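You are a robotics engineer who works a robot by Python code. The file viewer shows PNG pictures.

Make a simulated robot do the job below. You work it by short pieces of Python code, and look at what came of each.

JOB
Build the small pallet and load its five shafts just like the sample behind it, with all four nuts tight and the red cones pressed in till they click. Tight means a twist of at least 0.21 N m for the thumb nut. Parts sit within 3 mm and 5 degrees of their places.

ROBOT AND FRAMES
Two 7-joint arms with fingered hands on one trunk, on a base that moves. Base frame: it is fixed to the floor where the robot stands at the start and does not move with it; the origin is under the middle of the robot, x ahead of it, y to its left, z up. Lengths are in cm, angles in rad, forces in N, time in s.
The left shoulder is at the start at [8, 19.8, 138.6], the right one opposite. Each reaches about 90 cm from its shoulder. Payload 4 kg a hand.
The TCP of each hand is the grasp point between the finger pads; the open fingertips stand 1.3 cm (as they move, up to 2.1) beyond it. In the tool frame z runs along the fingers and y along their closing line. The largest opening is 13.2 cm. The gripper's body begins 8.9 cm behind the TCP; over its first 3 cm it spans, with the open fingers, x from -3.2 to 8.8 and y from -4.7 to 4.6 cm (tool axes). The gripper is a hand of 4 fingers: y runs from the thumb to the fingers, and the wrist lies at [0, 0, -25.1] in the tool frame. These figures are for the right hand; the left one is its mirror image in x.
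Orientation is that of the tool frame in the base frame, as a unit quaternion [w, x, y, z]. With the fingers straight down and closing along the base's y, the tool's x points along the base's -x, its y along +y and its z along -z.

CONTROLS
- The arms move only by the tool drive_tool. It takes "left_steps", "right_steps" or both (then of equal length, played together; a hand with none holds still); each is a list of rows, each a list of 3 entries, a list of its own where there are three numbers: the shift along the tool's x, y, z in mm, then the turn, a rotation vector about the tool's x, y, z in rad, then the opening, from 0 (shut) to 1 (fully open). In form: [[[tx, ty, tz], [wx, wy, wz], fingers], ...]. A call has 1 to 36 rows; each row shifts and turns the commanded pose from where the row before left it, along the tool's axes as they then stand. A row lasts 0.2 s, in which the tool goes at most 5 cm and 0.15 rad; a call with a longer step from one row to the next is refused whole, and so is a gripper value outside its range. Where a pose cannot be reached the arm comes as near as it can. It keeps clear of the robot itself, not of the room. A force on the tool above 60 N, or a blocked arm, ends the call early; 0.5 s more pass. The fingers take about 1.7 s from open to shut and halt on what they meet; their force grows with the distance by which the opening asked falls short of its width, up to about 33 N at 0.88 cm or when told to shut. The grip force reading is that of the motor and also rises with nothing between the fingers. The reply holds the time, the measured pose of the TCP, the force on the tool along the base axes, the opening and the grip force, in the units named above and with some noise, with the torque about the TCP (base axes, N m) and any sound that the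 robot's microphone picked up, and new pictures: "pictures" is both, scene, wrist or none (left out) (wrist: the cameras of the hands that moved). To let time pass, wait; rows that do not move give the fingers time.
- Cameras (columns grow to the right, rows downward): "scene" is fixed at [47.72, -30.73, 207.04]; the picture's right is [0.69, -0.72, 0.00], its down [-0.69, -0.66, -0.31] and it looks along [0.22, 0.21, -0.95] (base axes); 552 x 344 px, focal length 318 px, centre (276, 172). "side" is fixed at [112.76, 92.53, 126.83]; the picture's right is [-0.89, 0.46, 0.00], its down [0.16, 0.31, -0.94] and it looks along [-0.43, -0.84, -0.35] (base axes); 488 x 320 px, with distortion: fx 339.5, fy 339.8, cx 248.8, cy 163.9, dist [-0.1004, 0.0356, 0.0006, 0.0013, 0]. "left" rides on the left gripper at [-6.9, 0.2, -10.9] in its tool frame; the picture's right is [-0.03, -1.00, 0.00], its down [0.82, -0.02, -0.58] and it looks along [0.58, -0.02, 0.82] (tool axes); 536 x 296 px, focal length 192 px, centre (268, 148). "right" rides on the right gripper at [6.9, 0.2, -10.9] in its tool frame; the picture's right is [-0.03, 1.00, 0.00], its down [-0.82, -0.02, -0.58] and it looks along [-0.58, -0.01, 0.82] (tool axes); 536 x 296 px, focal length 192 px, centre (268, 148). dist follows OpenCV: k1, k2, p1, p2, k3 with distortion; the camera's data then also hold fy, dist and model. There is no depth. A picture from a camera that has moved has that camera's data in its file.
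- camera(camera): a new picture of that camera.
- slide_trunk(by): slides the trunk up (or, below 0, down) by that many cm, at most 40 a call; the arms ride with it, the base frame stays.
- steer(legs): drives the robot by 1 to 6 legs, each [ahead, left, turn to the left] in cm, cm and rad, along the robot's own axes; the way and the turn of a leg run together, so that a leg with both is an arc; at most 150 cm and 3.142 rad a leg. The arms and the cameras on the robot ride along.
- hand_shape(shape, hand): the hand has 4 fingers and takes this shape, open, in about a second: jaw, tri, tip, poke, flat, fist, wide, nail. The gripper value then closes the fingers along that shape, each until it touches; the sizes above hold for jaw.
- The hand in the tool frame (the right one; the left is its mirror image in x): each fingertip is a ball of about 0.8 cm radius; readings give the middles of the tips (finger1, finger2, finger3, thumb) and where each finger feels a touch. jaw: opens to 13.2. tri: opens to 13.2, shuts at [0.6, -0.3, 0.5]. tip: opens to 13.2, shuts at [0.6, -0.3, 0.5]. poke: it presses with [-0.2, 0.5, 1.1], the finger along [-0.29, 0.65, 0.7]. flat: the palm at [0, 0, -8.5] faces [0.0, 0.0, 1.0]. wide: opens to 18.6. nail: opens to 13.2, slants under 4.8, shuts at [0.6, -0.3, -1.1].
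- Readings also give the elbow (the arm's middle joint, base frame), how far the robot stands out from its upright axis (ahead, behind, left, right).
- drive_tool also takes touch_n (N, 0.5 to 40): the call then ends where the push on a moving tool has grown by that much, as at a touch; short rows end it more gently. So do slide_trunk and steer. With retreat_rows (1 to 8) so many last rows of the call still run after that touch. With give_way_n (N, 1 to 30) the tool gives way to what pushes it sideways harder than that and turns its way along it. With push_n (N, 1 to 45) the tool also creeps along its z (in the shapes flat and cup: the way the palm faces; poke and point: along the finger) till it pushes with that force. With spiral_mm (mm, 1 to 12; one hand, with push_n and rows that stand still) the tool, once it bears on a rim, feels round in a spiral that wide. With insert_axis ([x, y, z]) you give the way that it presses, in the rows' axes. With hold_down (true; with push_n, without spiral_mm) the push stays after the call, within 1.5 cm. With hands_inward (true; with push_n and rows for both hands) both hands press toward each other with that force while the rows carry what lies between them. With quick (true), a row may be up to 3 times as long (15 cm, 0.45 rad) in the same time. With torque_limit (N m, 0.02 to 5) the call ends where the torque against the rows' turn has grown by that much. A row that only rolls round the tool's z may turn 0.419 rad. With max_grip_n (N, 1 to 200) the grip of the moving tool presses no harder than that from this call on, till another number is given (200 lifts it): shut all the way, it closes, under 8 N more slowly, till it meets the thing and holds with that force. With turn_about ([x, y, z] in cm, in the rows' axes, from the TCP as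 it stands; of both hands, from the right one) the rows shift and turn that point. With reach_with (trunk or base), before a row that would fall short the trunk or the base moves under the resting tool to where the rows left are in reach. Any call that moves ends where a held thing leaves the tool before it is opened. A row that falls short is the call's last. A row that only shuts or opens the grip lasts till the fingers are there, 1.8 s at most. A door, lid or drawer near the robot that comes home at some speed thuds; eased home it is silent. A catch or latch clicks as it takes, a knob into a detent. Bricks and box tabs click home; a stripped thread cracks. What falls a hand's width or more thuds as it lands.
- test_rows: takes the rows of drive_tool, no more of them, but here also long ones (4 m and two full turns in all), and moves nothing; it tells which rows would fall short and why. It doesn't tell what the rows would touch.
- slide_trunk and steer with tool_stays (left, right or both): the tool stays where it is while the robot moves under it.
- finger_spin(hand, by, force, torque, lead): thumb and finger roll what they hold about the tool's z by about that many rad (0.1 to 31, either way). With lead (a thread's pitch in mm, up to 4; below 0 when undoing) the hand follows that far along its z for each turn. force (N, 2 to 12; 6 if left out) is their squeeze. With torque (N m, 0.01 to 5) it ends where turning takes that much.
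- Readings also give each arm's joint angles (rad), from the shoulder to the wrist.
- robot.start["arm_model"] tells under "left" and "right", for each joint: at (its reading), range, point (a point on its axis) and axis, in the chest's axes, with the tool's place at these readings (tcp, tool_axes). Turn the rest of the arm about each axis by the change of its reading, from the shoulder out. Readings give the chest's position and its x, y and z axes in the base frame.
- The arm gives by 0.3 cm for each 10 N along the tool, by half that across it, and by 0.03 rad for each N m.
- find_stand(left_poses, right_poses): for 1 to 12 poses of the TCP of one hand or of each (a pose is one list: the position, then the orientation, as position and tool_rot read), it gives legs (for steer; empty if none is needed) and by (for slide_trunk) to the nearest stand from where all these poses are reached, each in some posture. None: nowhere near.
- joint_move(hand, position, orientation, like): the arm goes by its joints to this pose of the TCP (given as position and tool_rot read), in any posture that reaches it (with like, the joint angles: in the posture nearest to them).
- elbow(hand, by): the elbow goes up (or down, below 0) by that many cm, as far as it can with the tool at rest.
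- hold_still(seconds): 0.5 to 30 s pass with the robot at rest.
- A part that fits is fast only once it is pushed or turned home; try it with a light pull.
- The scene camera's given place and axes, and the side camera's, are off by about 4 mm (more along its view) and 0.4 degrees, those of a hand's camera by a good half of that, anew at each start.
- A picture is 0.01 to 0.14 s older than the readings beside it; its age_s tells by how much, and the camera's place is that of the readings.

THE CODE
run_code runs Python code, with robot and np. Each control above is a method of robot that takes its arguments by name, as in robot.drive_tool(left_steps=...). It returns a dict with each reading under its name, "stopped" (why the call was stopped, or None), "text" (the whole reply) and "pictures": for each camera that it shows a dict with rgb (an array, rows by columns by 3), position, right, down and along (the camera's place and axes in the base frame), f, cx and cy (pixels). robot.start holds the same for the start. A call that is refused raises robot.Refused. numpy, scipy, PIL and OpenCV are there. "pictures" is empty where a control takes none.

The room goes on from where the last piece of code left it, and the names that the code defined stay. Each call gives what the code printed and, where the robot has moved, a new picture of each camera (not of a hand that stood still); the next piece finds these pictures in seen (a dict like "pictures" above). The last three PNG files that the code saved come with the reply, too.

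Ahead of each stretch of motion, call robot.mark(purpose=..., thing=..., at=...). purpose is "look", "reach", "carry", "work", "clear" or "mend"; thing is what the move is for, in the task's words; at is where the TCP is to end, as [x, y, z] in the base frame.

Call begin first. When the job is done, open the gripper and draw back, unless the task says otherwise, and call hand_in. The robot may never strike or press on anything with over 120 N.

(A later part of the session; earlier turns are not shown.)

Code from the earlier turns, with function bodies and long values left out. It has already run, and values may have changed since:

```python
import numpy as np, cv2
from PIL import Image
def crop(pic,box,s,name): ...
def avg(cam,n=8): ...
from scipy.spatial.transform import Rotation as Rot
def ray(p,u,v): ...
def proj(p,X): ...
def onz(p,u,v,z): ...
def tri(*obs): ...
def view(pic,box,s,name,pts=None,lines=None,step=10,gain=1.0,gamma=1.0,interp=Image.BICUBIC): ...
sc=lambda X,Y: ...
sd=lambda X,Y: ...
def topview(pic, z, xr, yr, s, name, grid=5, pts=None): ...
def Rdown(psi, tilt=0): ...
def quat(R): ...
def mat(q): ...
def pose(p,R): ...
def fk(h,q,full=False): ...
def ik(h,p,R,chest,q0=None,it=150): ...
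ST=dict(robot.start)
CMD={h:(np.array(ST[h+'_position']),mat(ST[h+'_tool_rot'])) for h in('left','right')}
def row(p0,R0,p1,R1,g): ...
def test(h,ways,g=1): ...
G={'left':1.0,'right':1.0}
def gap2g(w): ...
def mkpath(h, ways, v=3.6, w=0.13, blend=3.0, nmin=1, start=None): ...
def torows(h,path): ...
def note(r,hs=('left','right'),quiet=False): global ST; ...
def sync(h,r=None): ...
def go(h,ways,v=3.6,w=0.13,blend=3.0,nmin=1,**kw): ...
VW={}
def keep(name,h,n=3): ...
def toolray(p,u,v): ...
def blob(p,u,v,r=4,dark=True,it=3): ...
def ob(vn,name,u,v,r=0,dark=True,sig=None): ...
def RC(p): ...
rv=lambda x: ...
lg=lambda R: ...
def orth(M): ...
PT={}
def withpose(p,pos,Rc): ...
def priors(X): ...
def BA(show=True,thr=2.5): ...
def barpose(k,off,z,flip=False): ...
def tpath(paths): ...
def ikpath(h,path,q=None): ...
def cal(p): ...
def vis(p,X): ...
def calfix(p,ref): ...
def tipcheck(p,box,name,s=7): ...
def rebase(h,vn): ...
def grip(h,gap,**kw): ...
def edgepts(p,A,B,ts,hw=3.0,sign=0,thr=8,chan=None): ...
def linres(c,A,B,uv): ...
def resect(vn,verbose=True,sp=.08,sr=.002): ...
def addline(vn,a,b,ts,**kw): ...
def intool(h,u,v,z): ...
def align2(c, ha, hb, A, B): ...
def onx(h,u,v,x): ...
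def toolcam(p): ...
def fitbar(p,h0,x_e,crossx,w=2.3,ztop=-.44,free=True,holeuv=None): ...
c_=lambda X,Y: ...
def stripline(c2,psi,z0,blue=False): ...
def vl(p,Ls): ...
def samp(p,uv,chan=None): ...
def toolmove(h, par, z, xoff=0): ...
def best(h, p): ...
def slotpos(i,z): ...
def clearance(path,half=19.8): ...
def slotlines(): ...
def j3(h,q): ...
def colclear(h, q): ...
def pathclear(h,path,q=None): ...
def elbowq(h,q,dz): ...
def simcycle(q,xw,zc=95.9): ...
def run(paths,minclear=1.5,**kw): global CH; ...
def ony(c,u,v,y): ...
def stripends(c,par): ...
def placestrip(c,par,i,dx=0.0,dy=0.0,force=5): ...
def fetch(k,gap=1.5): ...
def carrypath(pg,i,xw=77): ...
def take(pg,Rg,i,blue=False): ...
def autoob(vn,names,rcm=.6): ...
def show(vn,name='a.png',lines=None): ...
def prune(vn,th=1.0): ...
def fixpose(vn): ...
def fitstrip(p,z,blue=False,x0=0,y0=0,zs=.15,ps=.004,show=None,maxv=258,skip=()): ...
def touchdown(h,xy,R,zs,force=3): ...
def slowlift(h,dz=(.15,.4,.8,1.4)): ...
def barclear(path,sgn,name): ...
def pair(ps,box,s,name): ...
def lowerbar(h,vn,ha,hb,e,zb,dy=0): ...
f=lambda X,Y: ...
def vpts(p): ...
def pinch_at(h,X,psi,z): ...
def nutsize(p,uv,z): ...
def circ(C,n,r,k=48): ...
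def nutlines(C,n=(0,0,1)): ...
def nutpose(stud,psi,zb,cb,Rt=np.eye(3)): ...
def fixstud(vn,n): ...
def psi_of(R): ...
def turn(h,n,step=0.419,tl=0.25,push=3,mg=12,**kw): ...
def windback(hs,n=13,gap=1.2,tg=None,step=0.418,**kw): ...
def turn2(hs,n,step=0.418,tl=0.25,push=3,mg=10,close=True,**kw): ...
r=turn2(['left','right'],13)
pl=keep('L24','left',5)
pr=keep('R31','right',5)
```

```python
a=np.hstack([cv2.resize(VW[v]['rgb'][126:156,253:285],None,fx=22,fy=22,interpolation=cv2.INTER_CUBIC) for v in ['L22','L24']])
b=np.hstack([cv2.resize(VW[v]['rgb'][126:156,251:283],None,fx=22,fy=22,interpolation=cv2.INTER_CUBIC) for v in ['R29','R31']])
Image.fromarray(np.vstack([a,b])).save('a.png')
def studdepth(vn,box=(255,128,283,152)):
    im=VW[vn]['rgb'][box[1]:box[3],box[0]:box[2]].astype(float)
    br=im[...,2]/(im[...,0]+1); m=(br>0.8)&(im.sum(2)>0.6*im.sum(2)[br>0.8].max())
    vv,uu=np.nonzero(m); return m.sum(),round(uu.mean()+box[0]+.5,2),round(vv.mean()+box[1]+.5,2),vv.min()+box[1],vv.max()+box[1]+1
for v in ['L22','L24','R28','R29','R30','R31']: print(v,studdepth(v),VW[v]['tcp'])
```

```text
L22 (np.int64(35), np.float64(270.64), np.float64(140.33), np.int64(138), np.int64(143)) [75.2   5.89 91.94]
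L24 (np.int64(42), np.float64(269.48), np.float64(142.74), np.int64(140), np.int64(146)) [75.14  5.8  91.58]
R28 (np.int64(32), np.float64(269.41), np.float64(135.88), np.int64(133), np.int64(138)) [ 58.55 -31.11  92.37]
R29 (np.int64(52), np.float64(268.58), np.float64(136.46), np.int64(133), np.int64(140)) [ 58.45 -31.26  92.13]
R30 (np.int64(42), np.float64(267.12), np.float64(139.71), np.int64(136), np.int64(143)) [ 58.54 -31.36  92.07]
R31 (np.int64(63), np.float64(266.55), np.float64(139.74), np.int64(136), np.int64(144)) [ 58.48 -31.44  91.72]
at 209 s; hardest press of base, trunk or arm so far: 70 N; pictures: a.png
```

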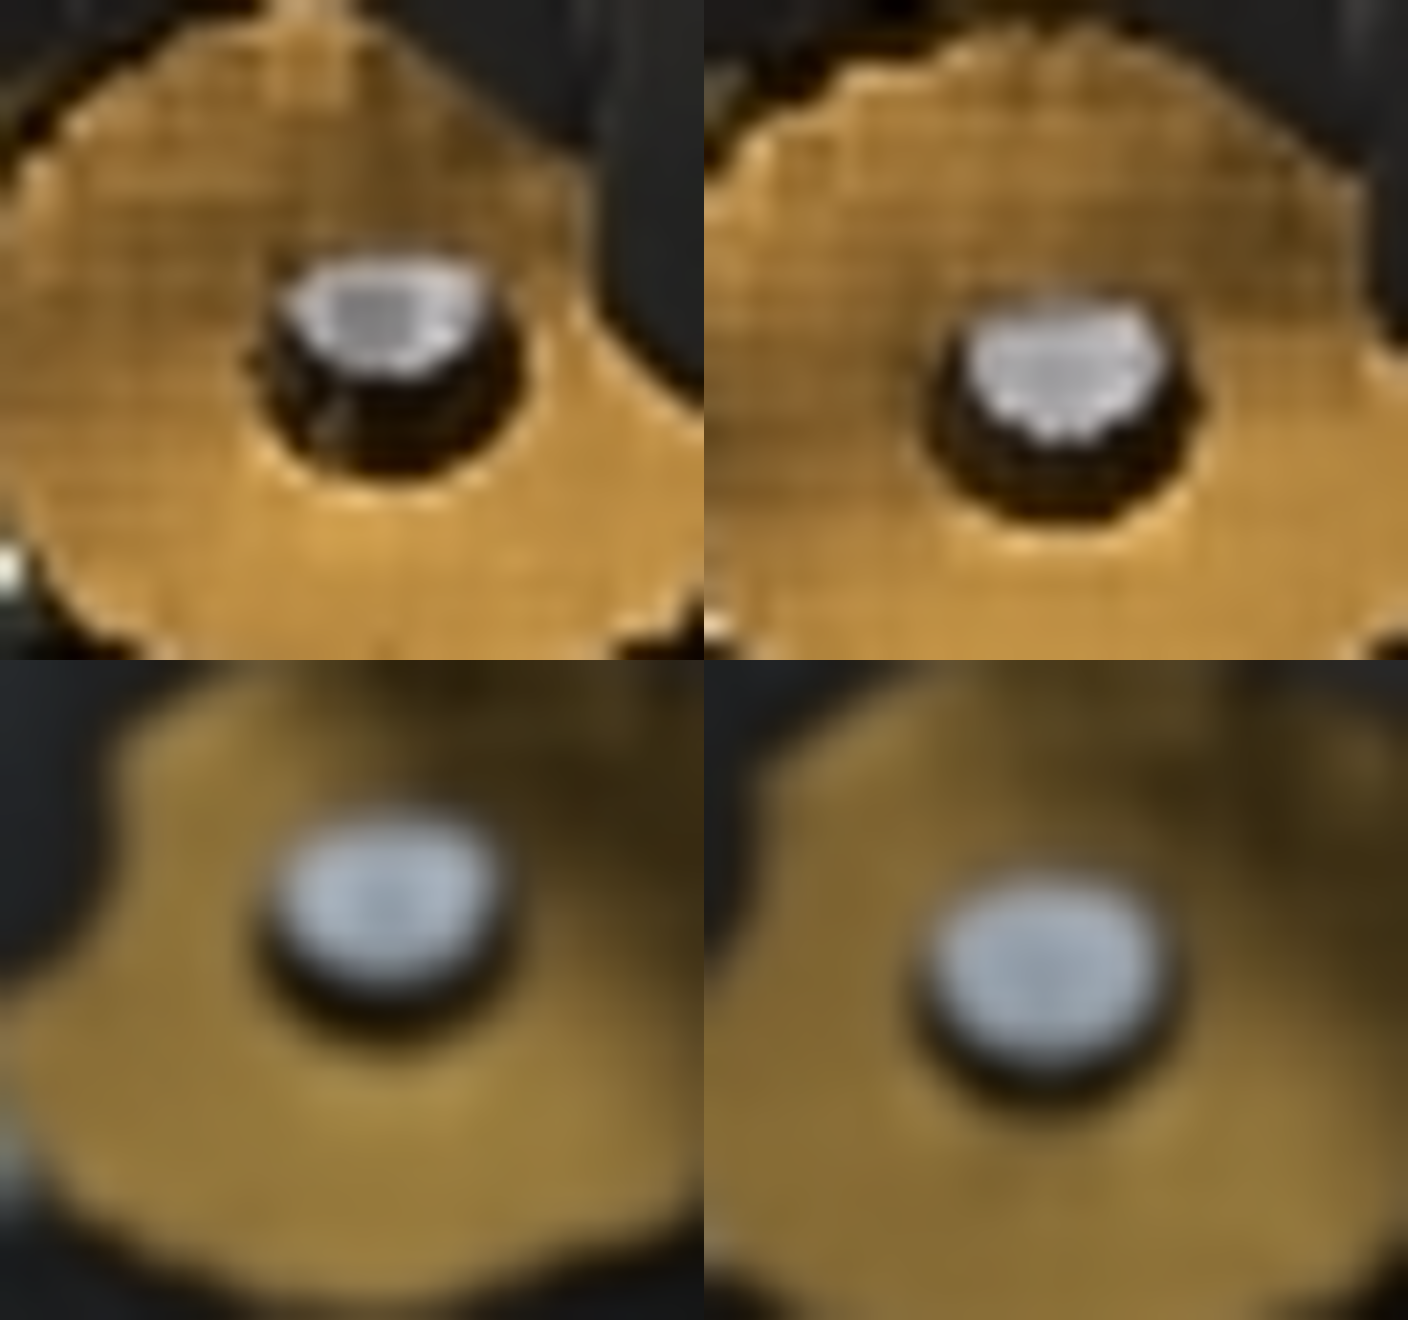

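```python
robot.mark(purpose='work',thing='thumb nuts: screw them down',at=[75.19,5.69,91.6])
r=windback(['left','right'],gap=1.0,tg={'left':(75.19,5.69,91.92),'right':(58.52,-31.42,91.92)})
for h in ['left','right']: print(r[h+'_fingertips'],r.get(h+'_touch'))
pl=keep('L25','left',4); pr=keep('R32','right',4)
r=turn2(['left','right'],13,push=2)
pl2=keep('L26','left',5); pr2=keep('R33','right',5)
pair([pl,pr],(213,90,323,180),6.5,'a.png'); pair([pl2,pr2],(213,90,323,180),6.5,'b.png')
```

```text
left t 213.0 p [75.09  5.71 91.74] dcmd [-0.1   0.02 -0.18] drot(mrad) [-3. -1. 12.] F [-1.5, 1.7, -0.5] T [0.0, 0.01, 0.0] gap 0.67 grip 0.3
right t 213.0 p [ 58.59 -31.12  91.9 ] dcmd [ 0.07  0.3  -0.02] drot(mrad) [-8.  2.  9.] F [-0.7, -0.3, -1.0] T [0.0, -0.02, 0.0] gap 0.96 grip 0.0
{'left_touch': [[-1.16, 0.78, 0.41], [1.32, 0.73, 0.43], [1.18, -0.66, 0.56], [-1.29, -0.61, 0.5]], 'right_touch': [None, [-1.19, 0.96, 0.51], None, None], "left joints allow a turn about the tool's z of": [5.76, -0.698], "right joints allow a turn about the tool's z of": [5.76, -0.698], 'hardest press of base, trunk or arm so far': '70 N', 'stops so far': 1}
[[-1.72, 1.07, 0.51], [1.75, 1.08, 0.39], [1.84, -1.04, 0.5], [-1.79, -1.17, 0.47]] [[-1.16, 0.78, 0.41], [1.32, 0.73, 0.43], [1.18, -0.66, 0.56], [-1.29, -0.61, 0.5]]
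[[1.82, 1.27, 0.48], [-1.81, 1.31, 0.53], [-1.81, -1.35, 0.59], [1.78, -1.27, 0.58]] [None, [-1.19, 0.96, 0.51], None, None]
L25 cam in tool [ -7.03   0.3  -10.99] [[-0.0228, -0.9997, -0.0015], [0.8164, -0.0177, -0.5772], [0.577, -0.0143, 0.8166]]
R32 cam in tool [  6.85   0.36 -10.84] [[-0.0276, 0.9996, 0.001], [-0.8158, -0.022, -0.578], [-0.5777, -0.0167, 0.8161]]
left closed [75.31, 5.64, 91.8] [-0.7, 2.4, -2.9] [[-1.82, 0.65, 0.19], [1.79, 0.69, 0.42], [1.82, -0.63, 0.41], [-1.9, -0.63, 0.29]] 9.4
right closed [58.64, -31.35, 91.75] [-2.2, -1.0, 0.2] [[1.79, 0.7, 0.52], [-1.78, 1.01, 0.4], [-1.82, -0.78, 0.51], [1.86, -0.57, 0.46]] 8.2
left t 217.1 p [75.18  5.67 91.58] dcmd [0. 0. 0.] drot(mrad) [0. 0. 0.] F [0.6, 3.9, 0.7] T [0.03, 0.06, 0.03] gap 0.38 grip 10.0
right t 217.1 p [ 58.55 -31.45  91.54] dcmd [0. 0. 0.] drot(mrad) [0. 0. 0.] F [-3.2, -2.2, 3.3] T [0.01, -0.01, 0.02] gap 0.0 grip 9.7
{'left_touch': [[-1.34, 0.3, 0.29], [1.52, 0.4, 0.28], [1.45, -0.32, 0.39], [-1.41, -0.25, 0.15]], 'right_touch': [[1.66, 0.14, 0.34], [-1.45, 0.37, 0.31], [-1.51, -0.34, 0.35], None], "left joints allow a turn about the tool's z of": [0.349, -6.109], "right joints allow a turn about the tool's z of": [0.175, -6.109], 'hardest press of base, trunk or arm so far': '70 N', 'stops so far': 1}
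left dz -0.22 turned 5.44 psi -0.3 [[-1.79, 0.53, 0.24], [1.79, 0.58, 0.34], [1.82, -0.63, 0.41], [-1.86, -0.41, 0.13]] [-0.016, -0.443, 1.1, 1.164, 2.3, 2.302, -2.702]
right dz -0.21 turned 5.44 psi -2.31 [[1.78, 0.36, 0.32], [-1.75, 0.68, 0.25], [-1.8, -0.5, 0.32], [1.97, -0.16, 0.34]] [-0.108, -0.394, 0.017, 2.402, 1.941, 2.749, 2.787]
L26 cam in tool [ -6.96   0.18 -10.78] [[-0.0254, -0.9998, 0.0017], [0.8158, -0.0217, -0.578], [0.5779, -0.0133, 0.8161]]
R33 cam in tool [  6.81   0.06 -10.9 ] [[-0.0226, 0.9998, -0.0001], [-0.8168, -0.0185, -0.5765], [-0.5764, -0.0128, 0.817]]
at 217 s; hardest press of base, trunk or arm so far: 70 N; pictures: scene, side, a.png, b.png
```

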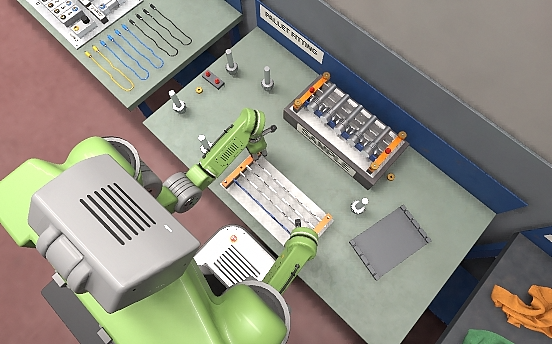

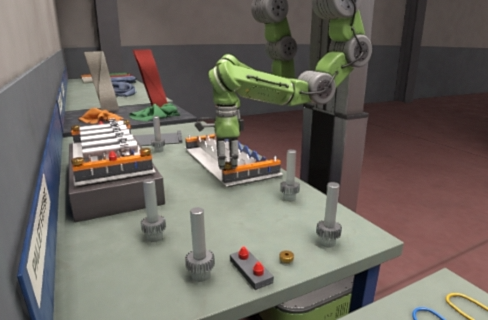

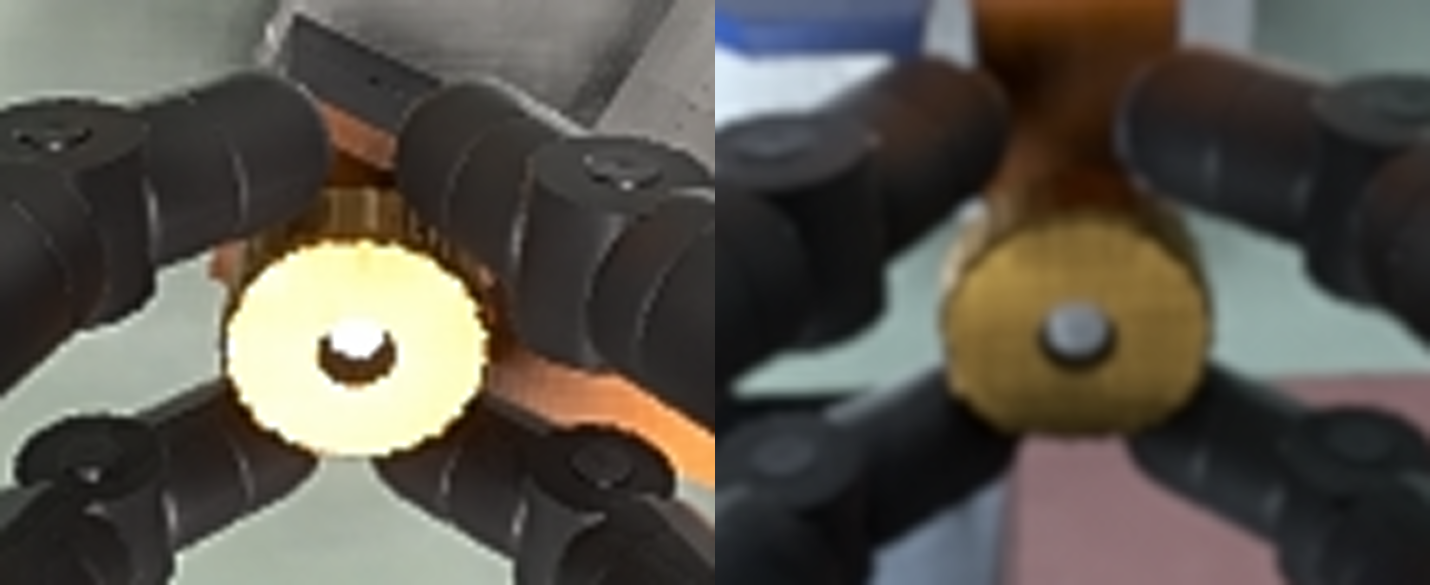

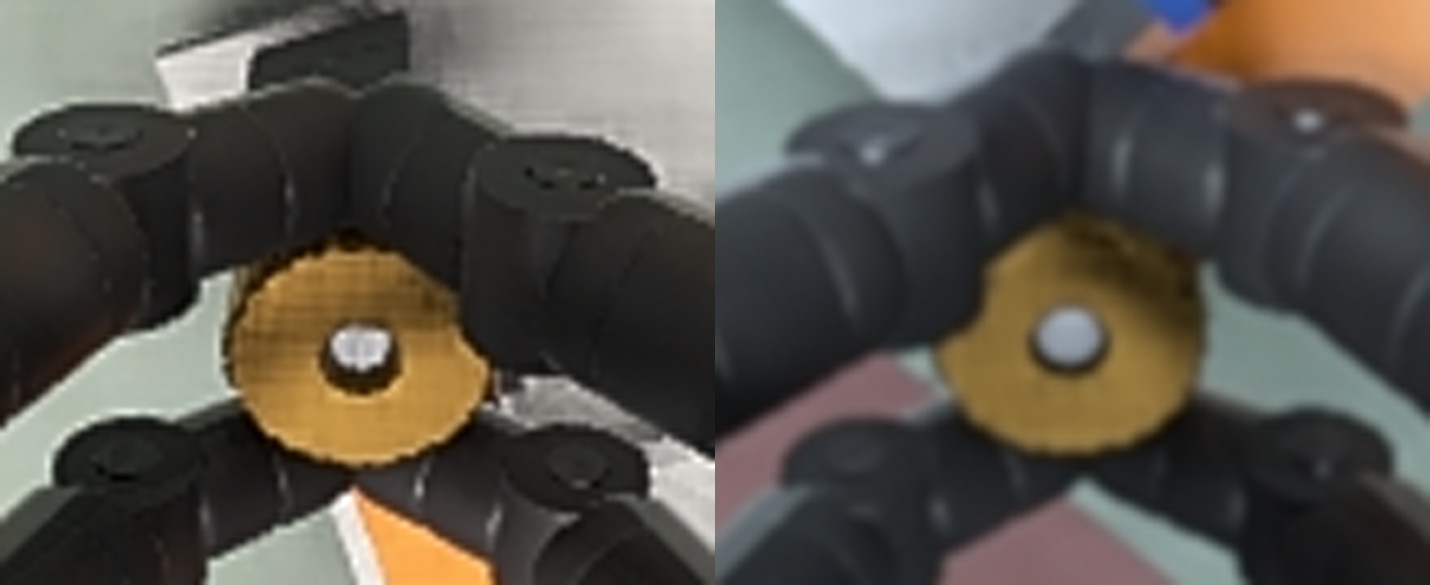

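```python
def windback(hs,zr,zg,xy,n=13,gap=1.5,step=0.418,**kw):
    paths={}
    for h in hs:
        p,R=CMD[h]; g=gap2g(gap); path=[(p,R,g)]
        p=np.r_[xy[h],zr]; R=Rdown(psi_of(R)); path.append((p,R,g))
        for i in range(n):
            R=R@Rot.from_euler('z',-step).as_matrix(); path.append((p,R,g))
        path.append((np.r_[xy[h],zg[h]],R,g))
        paths[h]=path
    r=run(paths,check=False,pics=None,**kw)
    for h in hs: print(r[h+'_fingertips'],r.get(h+'_touch'))
    return r
XY={'left':(75.19,5.69),'right':(58.52,-31.46)}
r=windback(['left','right'],92.1,{'left':91.85,'right':91.7},XY)
pl=keep('L27','left',4); pr=keep('R34','right',4)
r=turn2(['left','right'],13,push=2)
pl2=keep('L28','left',5); pr2=keep('R35','right',5)
pair([pl,pr],(213,90,323,180),6.5,'a.png'); pair([pl2,pr2],(213,90,323,180),6.5,'b.png')
```

```text
left t 221.7 p [75.27  5.57 91.68] dcmd [ 0.08 -0.12 -0.17] drot(mrad) [-2.  1.  9.] F [-0.1, -0.3, 0.1] T [0.02, -0.02, 0.0] gap 1.55 grip 0.2
right t 221.7 p [ 58.59 -31.25  91.46] dcmd [ 0.07  0.21 -0.24] drot(mrad) [ 2. -0. 11.] F [-0.5, -0.2, 0.1] T [0.02, 0.0, 0.01] gap 1.53 grip 0.0
{"left joints allow a turn about the tool's z of": [5.76, -0.698], "right joints allow a turn about the tool's z of": [5.585, -0.698], 'hardest press of base, trunk or arm so far': '70 N', 'stops so far': 1}
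[[-1.78, 1.64, 0.51], [1.82, 1.65, 0.64], [1.84, -1.49, 0.47], [-1.83, -1.56, 0.51]] None
[[1.76, 1.45, 0.49], [-1.83, 1.52, 0.49], [-1.82, -1.46, 0.51], [1.88, -1.45, 0.57]] None
L27 cam in tool [ -6.91   0.04 -10.88] [[-0.0249, -0.9997, 0.0], [0.8149, -0.0202, -0.5792], [0.5791, -0.0143, 0.8152]]
R34 cam in tool [  6.84   0.24 -11.03] [[-0.0279, 0.9997, 0.0014], [-0.8158, -0.0219, -0.5779], [-0.5775, -0.0173, 0.8161]]
left closed [75.21, 5.54, 91.67] [1.4, 1.8, 0.0] [[-1.82, 0.54, 0.52], [1.76, 0.88, 0.43], [1.74, -0.69, 0.4], [-1.93, -0.65, 0.39]] 6.7
right closed [58.54, -31.38, 91.49] [-3.2, -0.4, -0.3] [[1.72, 0.8, 0.38], [-1.85, 0.85, 0.43], [-1.76, -0.89, 0.44], [1.91, -0.58, 0.45]] 9.6
left t 225.6 p [75.11  5.62 91.51] dcmd [0. 0. 0.] drot(mrad) [0. 0. 0.] F [0.8, -1.9, 2.6] T [-0.03, -0.02, -0.03] gap 0.01 grip 10.2
right t 225.6 p [ 58.54 -31.16  91.55] dcmd [0. 0. 0.] drot(mrad) [0. 0. 0.] F [-1.4, 8.5, -0.7] T [0.1, 0.04, 0.12] gap 0.15 grip 10.0
STOPPED stopped in row 10 (right hand): the torque grew by the amount asked; the commanded pose is now the measured one
{'right_touch': [None, [-2.11, 0.85, 1.15], None, None], "left joints allow a turn about the tool's z of": [2.618, -3.84], "right joints allow a turn about the tool's z of": [2.443, -4.014], 'hardest press of base, trunk or arm so far': '70 N', 'stops so far': 1, 'stopped in row 10 (right hand)': 'the torque grew by the amount asked; the commanded pose is now the measured one'}
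left dz -0.16 turned 3.21 psi 1.92 [[-1.83, 0.3, 0.45], [1.81, 0.5, 0.32], [1.76, -0.3, 0.34], [-1.88, -0.39, 0.41]] [-0.019, -0.267, 0.737, 1.463, 2.152, 2.508, -0.62]
right dz 0.06 turned 3.2 psi -0.07 [[1.78, 0.32, 0.25], [-1.74, 1.12, 0.6], [-1.8, -0.13, 0.07], [1.85, -0.55, 0.43]] [-0.098, -0.632, 0.412, 2.19, 2.103, 2.58, 0.693]
L28 cam in tool [ -6.94  -0.   -10.85] [[-0.025, -0.9996, 0.0013], [0.817, -0.0212, -0.5763], [0.5761, -0.0132, 0.8172]]
R35 cam in tool [  6.99   0.19 -10.9 ] [[-0.0246, 0.9997, 0.0004], [-0.8162, -0.0199, -0.5775], [-0.5773, -0.0146, 0.8164]]
at 226 s; hardest press of base, trunk or arm so far: 70 N; pictures: scene, right, left, side, a.png, b.png
```

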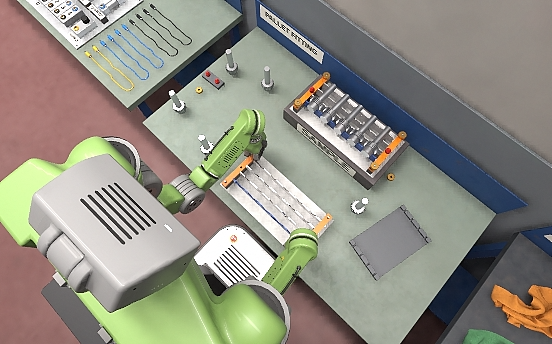

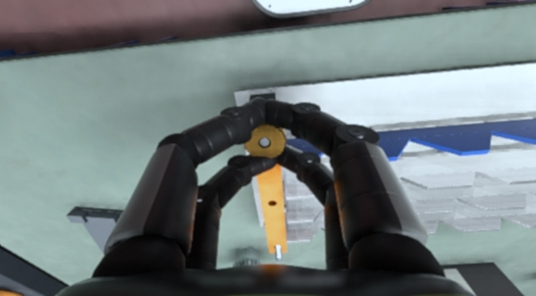

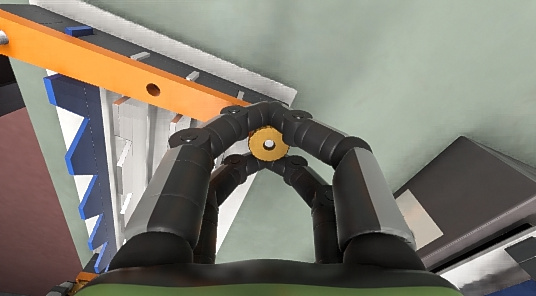

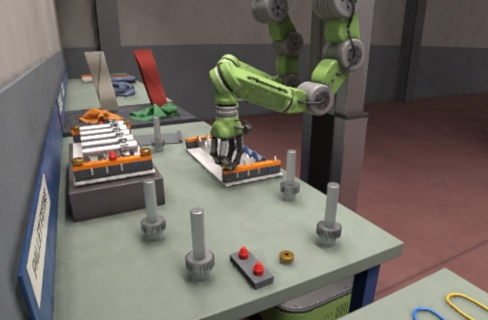

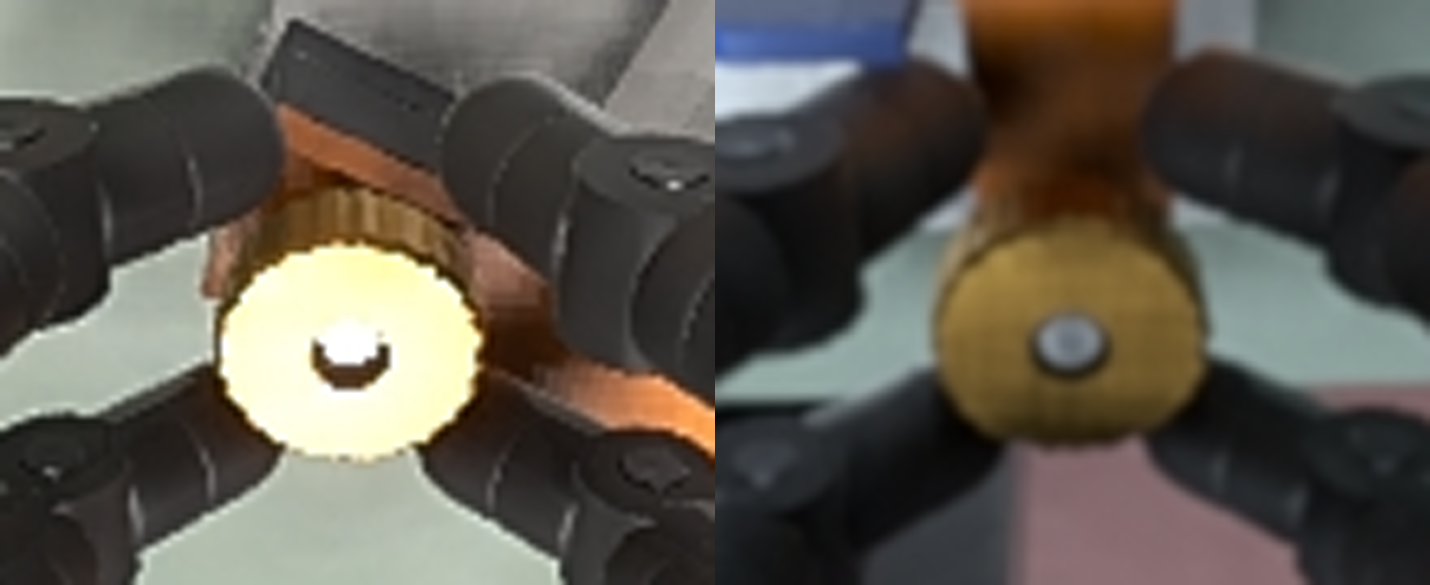

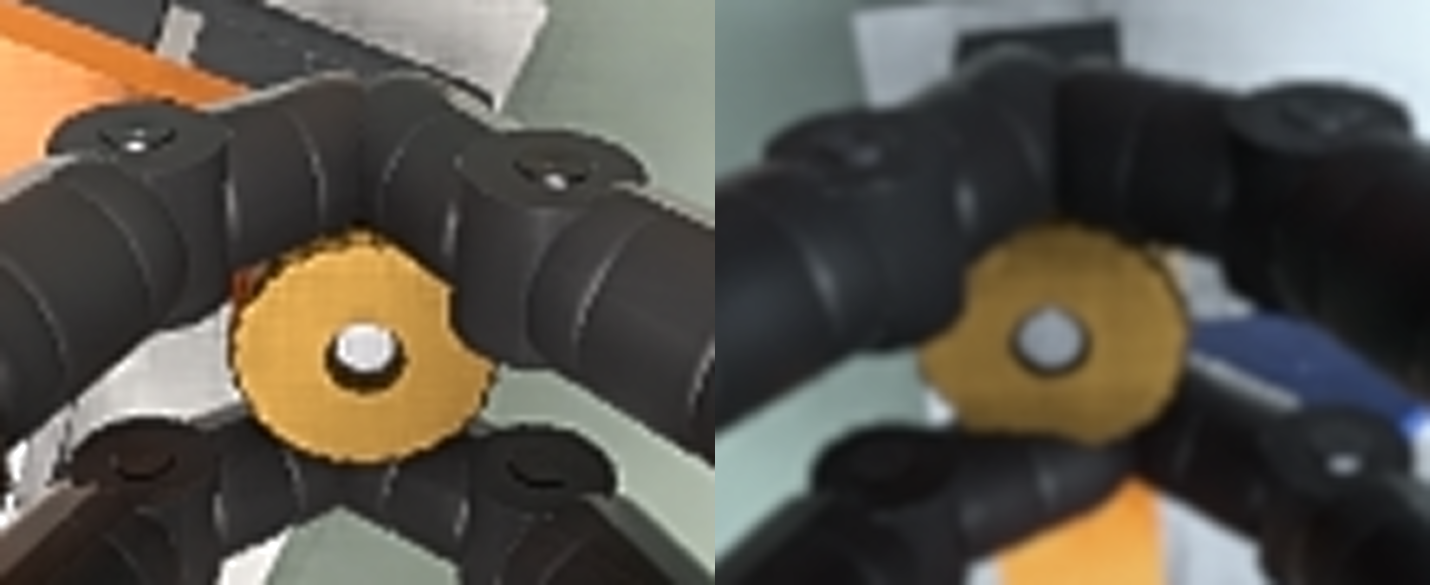

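```python
def barlines(y0,z,x0=57.2,x1=76.5,w=1.2): return [[(x0,y0-w,z),(x1,y0-w,z),(x1,y0+w,z),(x0,y0+w,z),(x0,y0-w,z)]]
c=cal(VW['R35']); view(c,(200,80,360,270),6,'a.png',gamma=0.6,pts=[PT['hR'],PT['hR']+[0,0,.5],PT['tBR'],(61.45,-30.15,91.0)],lines=barlines(-31.43,89.8))
c=cal(VW['L28']); view(c,(0,0,330,180),4.3,'b.png',gamma=0.7,pts=[PT['hL'],PT['hL']+[0,0,.5],PT['tFL'],(61.45,4.35,91.0),(65.05,4.35,91.0),(68.68,4.35,91.0)],lines=barlines(5.68,89.8)+barlines(5.68,88.9))
c=cal(VW['R33']); view(c,(200,0,480,180),5,'c.png',gamma=0.7,pts=[PT['hR'],PT['hR']+[0,0,.5],(61.45,-30.15,91.0),(65.05,-30.15,91.0)],lines=barlines(-31.43,89.8)+barlines(-31.43,88.9))
```

```text
at 226 s; hardest press of base, trunk or arm so far: 70 N; pictures: a.png, b.png, c.png
```

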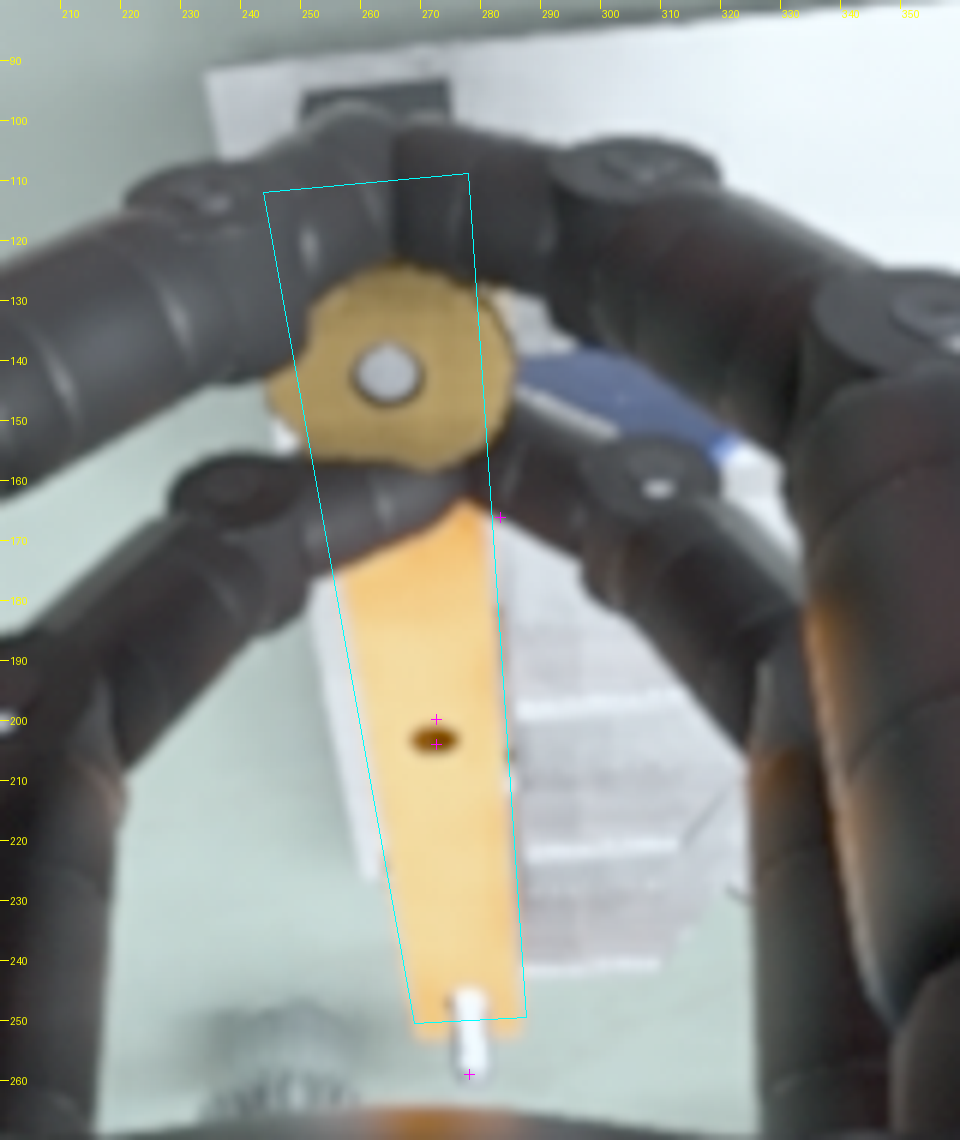

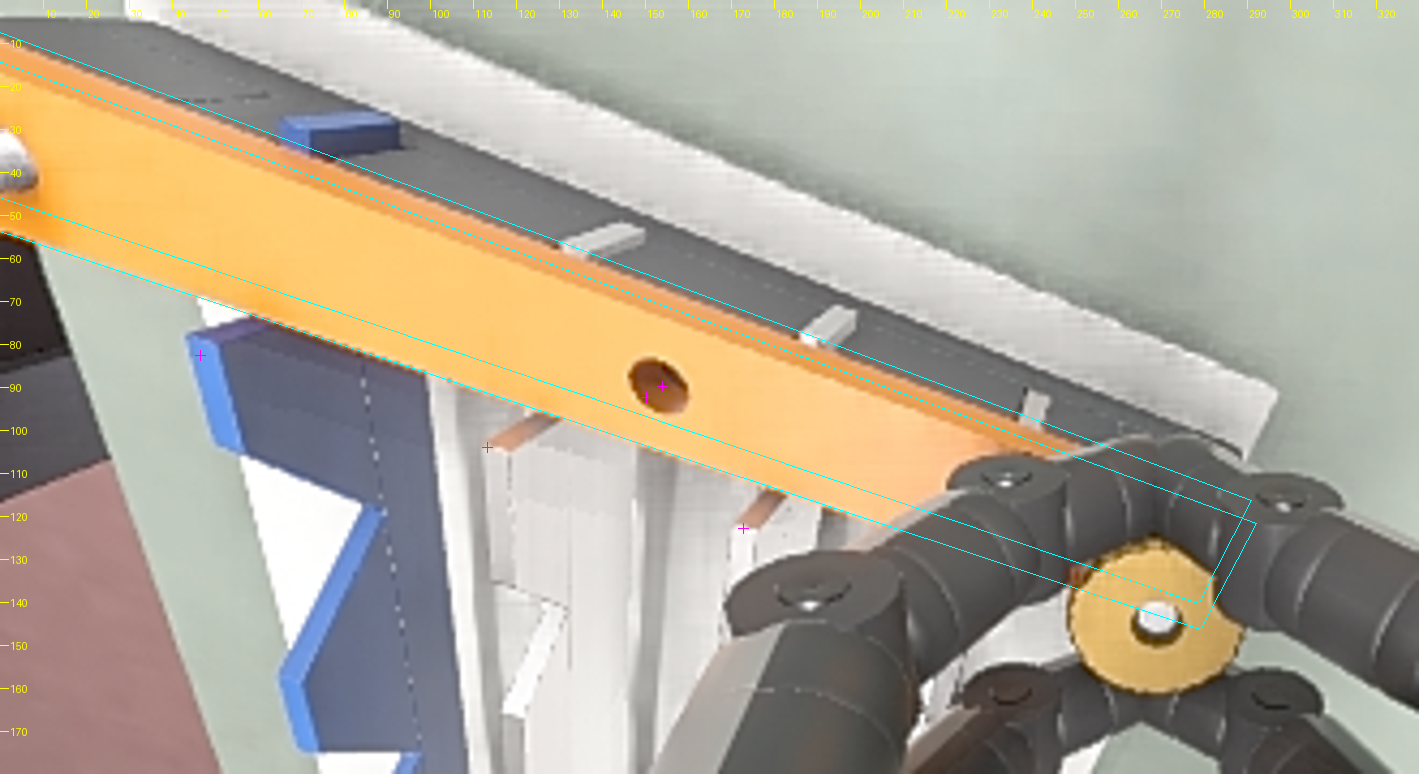

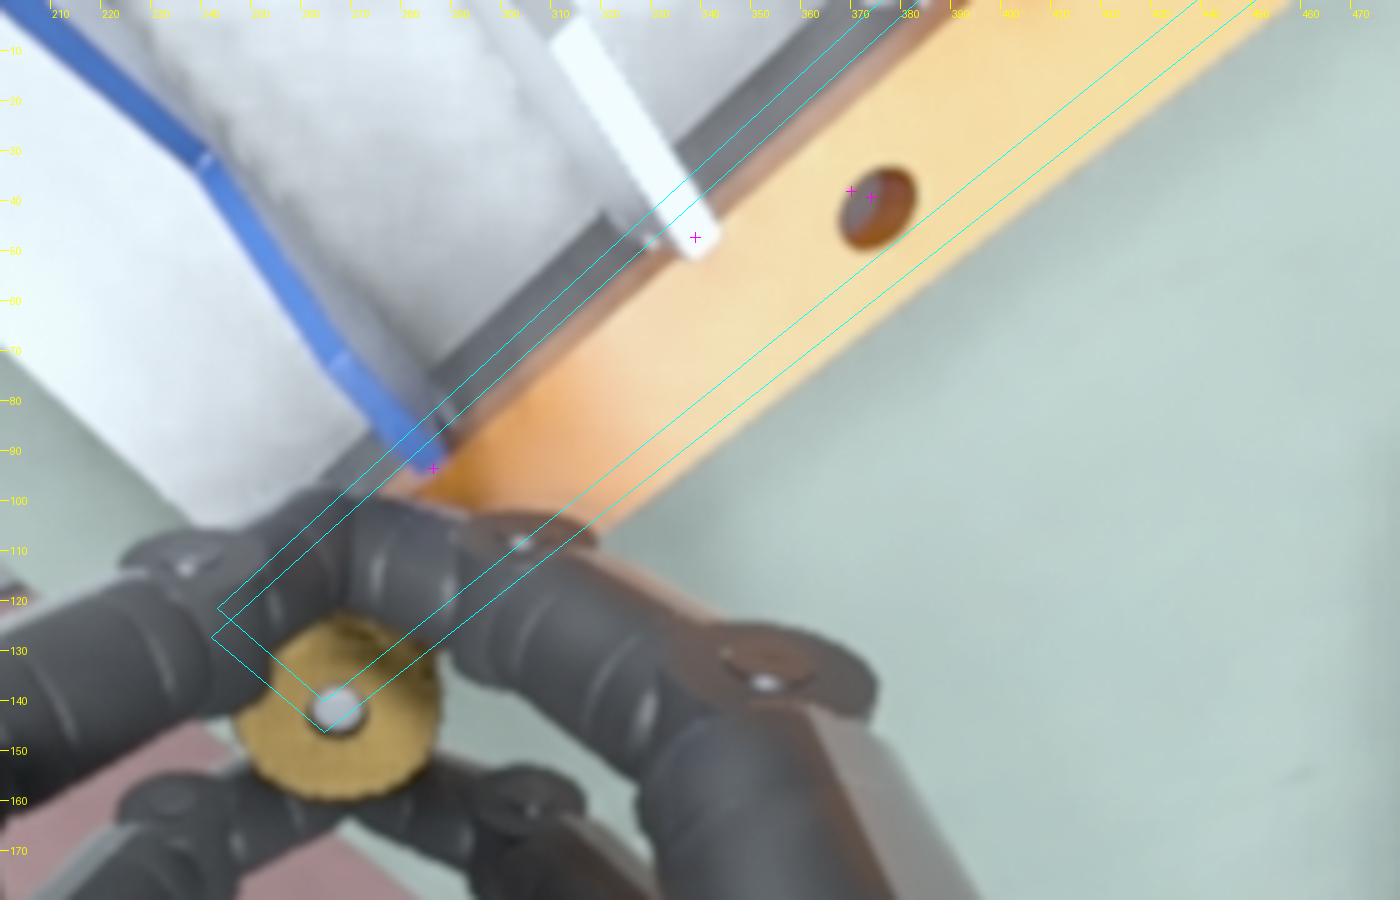

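```python
c=cal(VW['R33']); view(c,(0,0,536,296),2.7,'a.png',step=20,gamma=0.7)
c=cal(VW['R33']); view(c,(250,0,410,115),9,'b.png',gamma=0.8)
pd,_=avg('side',10); view(pd,(170,125,290,195),11,'c.png',gamma=0.8)
for vn in ['R15','R16','R17','R18']: print(vn,VW[vn]['tcp'],round(psi_of(VW[vn]['R']),2))
for vn in ['L12','L13','L14','L15']: print(vn,VW[vn]['tcp'],round(psi_of(VW[vn]['R']),2))
```

```text
R15 [88.83 -9.   92.33] 1.57
R16 [88.86 -9.08 86.54] 1.57
R17 [ 68.71 -31.16  93.69] 3.14
R18 [ 68.47 -31.32  94.78] -3.14
L12 [73.5  25.77 87.02] 1.57
L13 [73.34 25.88 86.43] 1.57
L14 [68.67  5.91 93.66] -0.0
L15 [68.74  5.59 94.65] -0.02
at 226 s; hardest press of base, trunk or arm so far: 70 N; pictures: a.png, b.png, c.png
```

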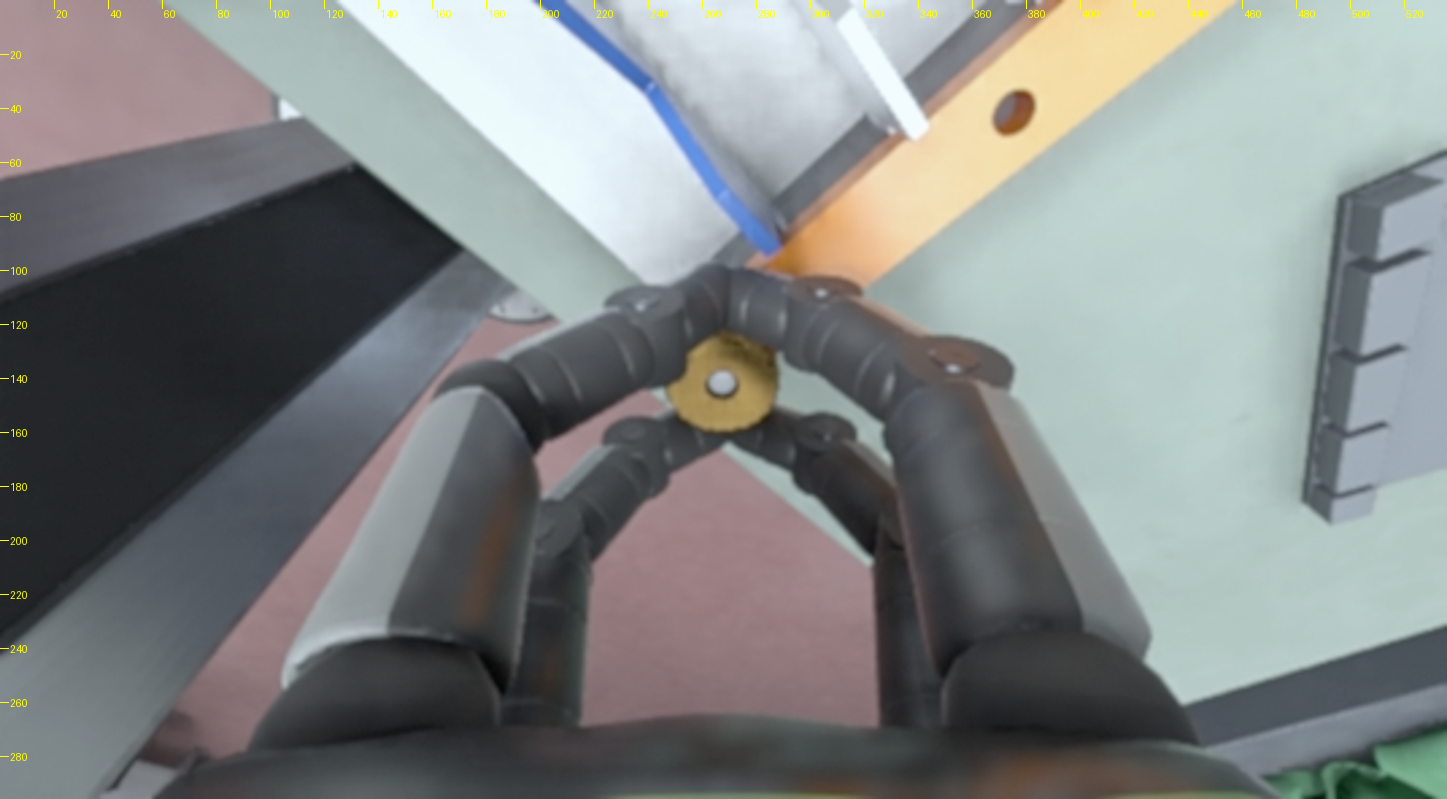

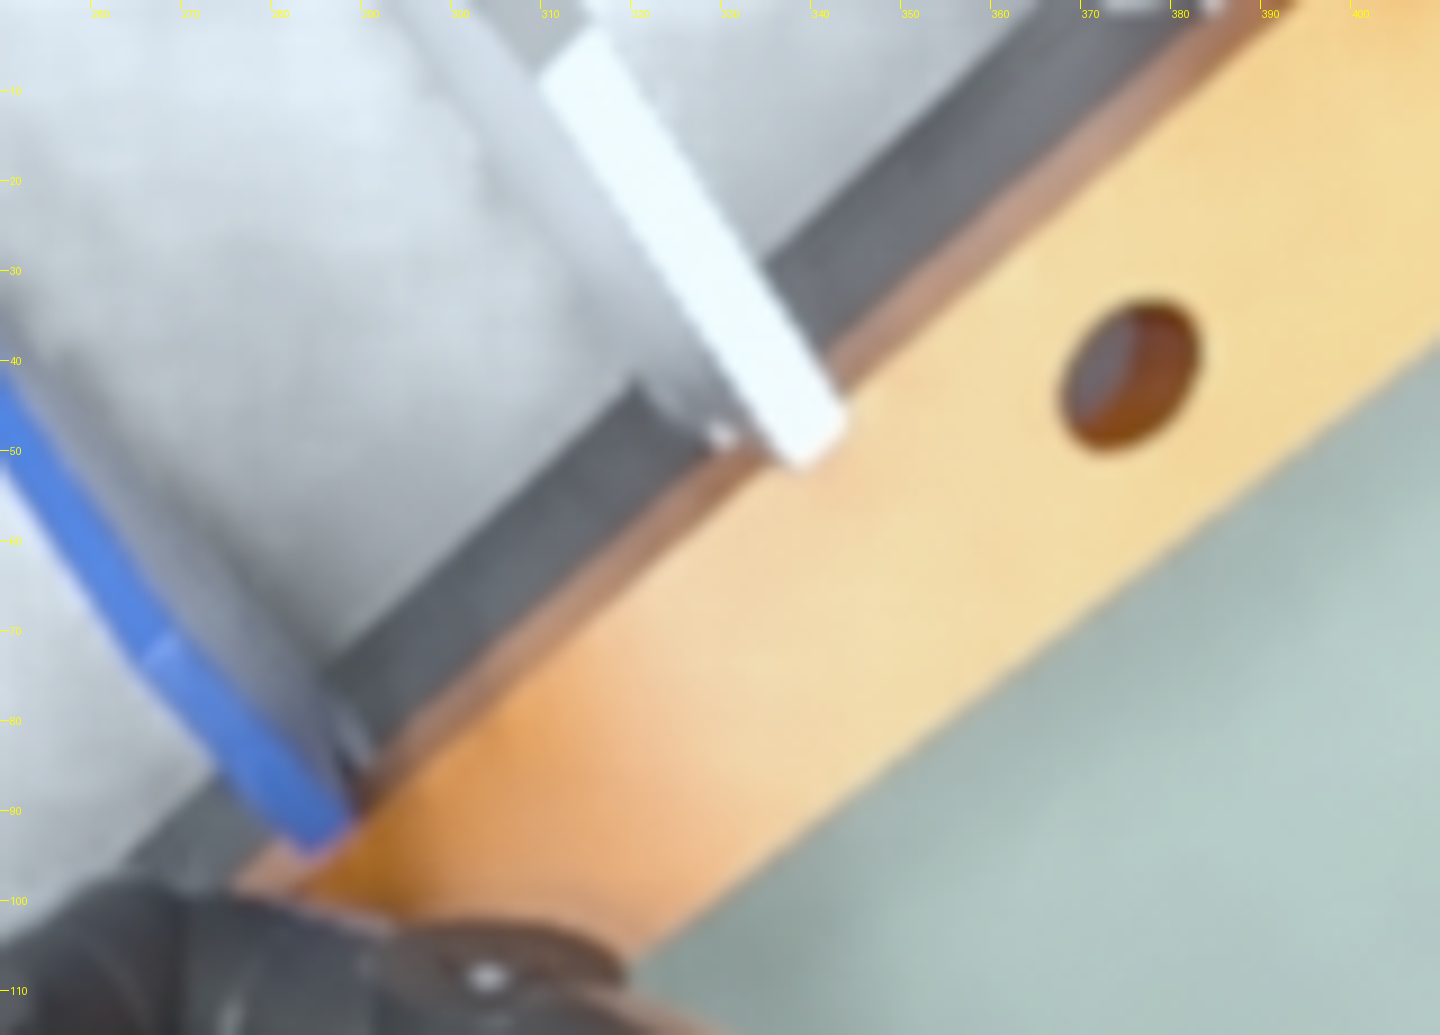

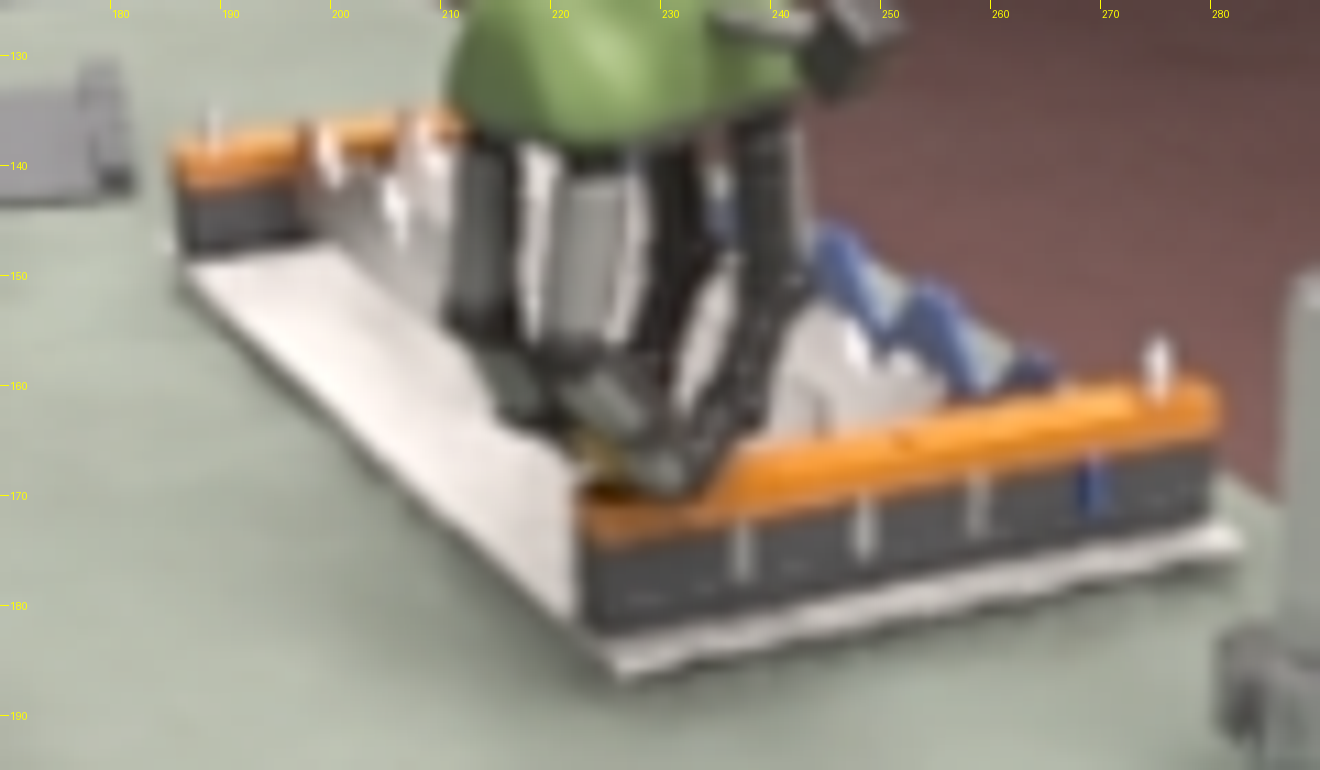

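```python
res={}
for nm,vns in [('hR',['R27','R28','R29','R30','R31','R32','R33','R34','R35']),('hL',['L22','L23','L24','L25','L26','L27','L28'])]:
    obs=[]
    for vn in vns:
        c=cal(VW[vn]); X=PT[nm]+[0,0,.3]; u,v=proj(c,X); d=(X-c['position'])@c['along']
        if d>2 and 8<u<528 and 8<v<255:
            rr=192.4*.62/d*1.2; u2,v2=blob(VW[vn],u,v,rr,it=6)
            if VW[vn]['rgb'][int(v2+rr),int(u2)][0]>150 and np.hypot(u2-u,v2-v)<5:
                obs.append((c,u2,v2)); print(vn,(u2,v2),np.round(ony(c,u2,v2,PT[nm][1]),2) ,np.round(onz(c,u2,v2,89.8),2))
    print(nm,tri(*obs))
pdc=calfix(pd,'D0')
L=[]
for y in (-31.43+1.2,5.68+1.2):
    for z in (86.05,88.9,89.8): L.append([(57.1,y,z),(76.6,y,z)])
view(pdc,(175,128,255,190),17,'a.png',gamma=0.8,lines=L,pts=[PT['tBR'],PT['tFR']])
```

```text
R29 (np.float64(370.46), np.float64(39.45)) [ 66.78 -31.37  90.  ] [ 66.83 -31.45  89.8 ]
R31 (np.float64(373.84), np.float64(41.78)) [ 66.6  -31.37  90.56] [ 66.81 -31.68  89.8 ]
R33 (np.float64(375.71), np.float64(41.76)) [ 66.66 -31.37  90.66] [ 66.9  -31.75  89.8 ]
R35 (np.float64(272.52), np.float64(203.35)) [ 66.28 -31.37  90.58] [ 67.26 -31.43  89.8 ]
hR (array([ 66.71, -31.42,  90.27]), [array([1.4, 2.1]), array([-0. , -1.4]), array([-2., -1.]), array([-0.2,  0.3])])
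L22 (np.float64(291.42), np.float64(195.82)) [68.04  5.62 90.95] [66.66  5.74 89.8 ]
L24 (np.float64(291.49), np.float64(199.69)) [67.97  5.62 90.88] [66.66  5.78 89.8 ]
L26 (np.float64(291.1), np.float64(199.87)) [67.27  5.62 90.33] [66.62  5.7  89.8 ]
L28 (np.float64(153.07), np.float64(89.64)) [66.82  5.62 89.82] [66.81  5.61 89.8 ]
hL (array([66.9 ,  5.71, 90.01]), [array([0.1, 0. ]), array([ 0.4, -0. ]), array([-0.5, -0.1]), array([-0.1,  0. ])])
at 226 s; hardest press of base, trunk or arm so far: 70 N; pictures: a.png
```

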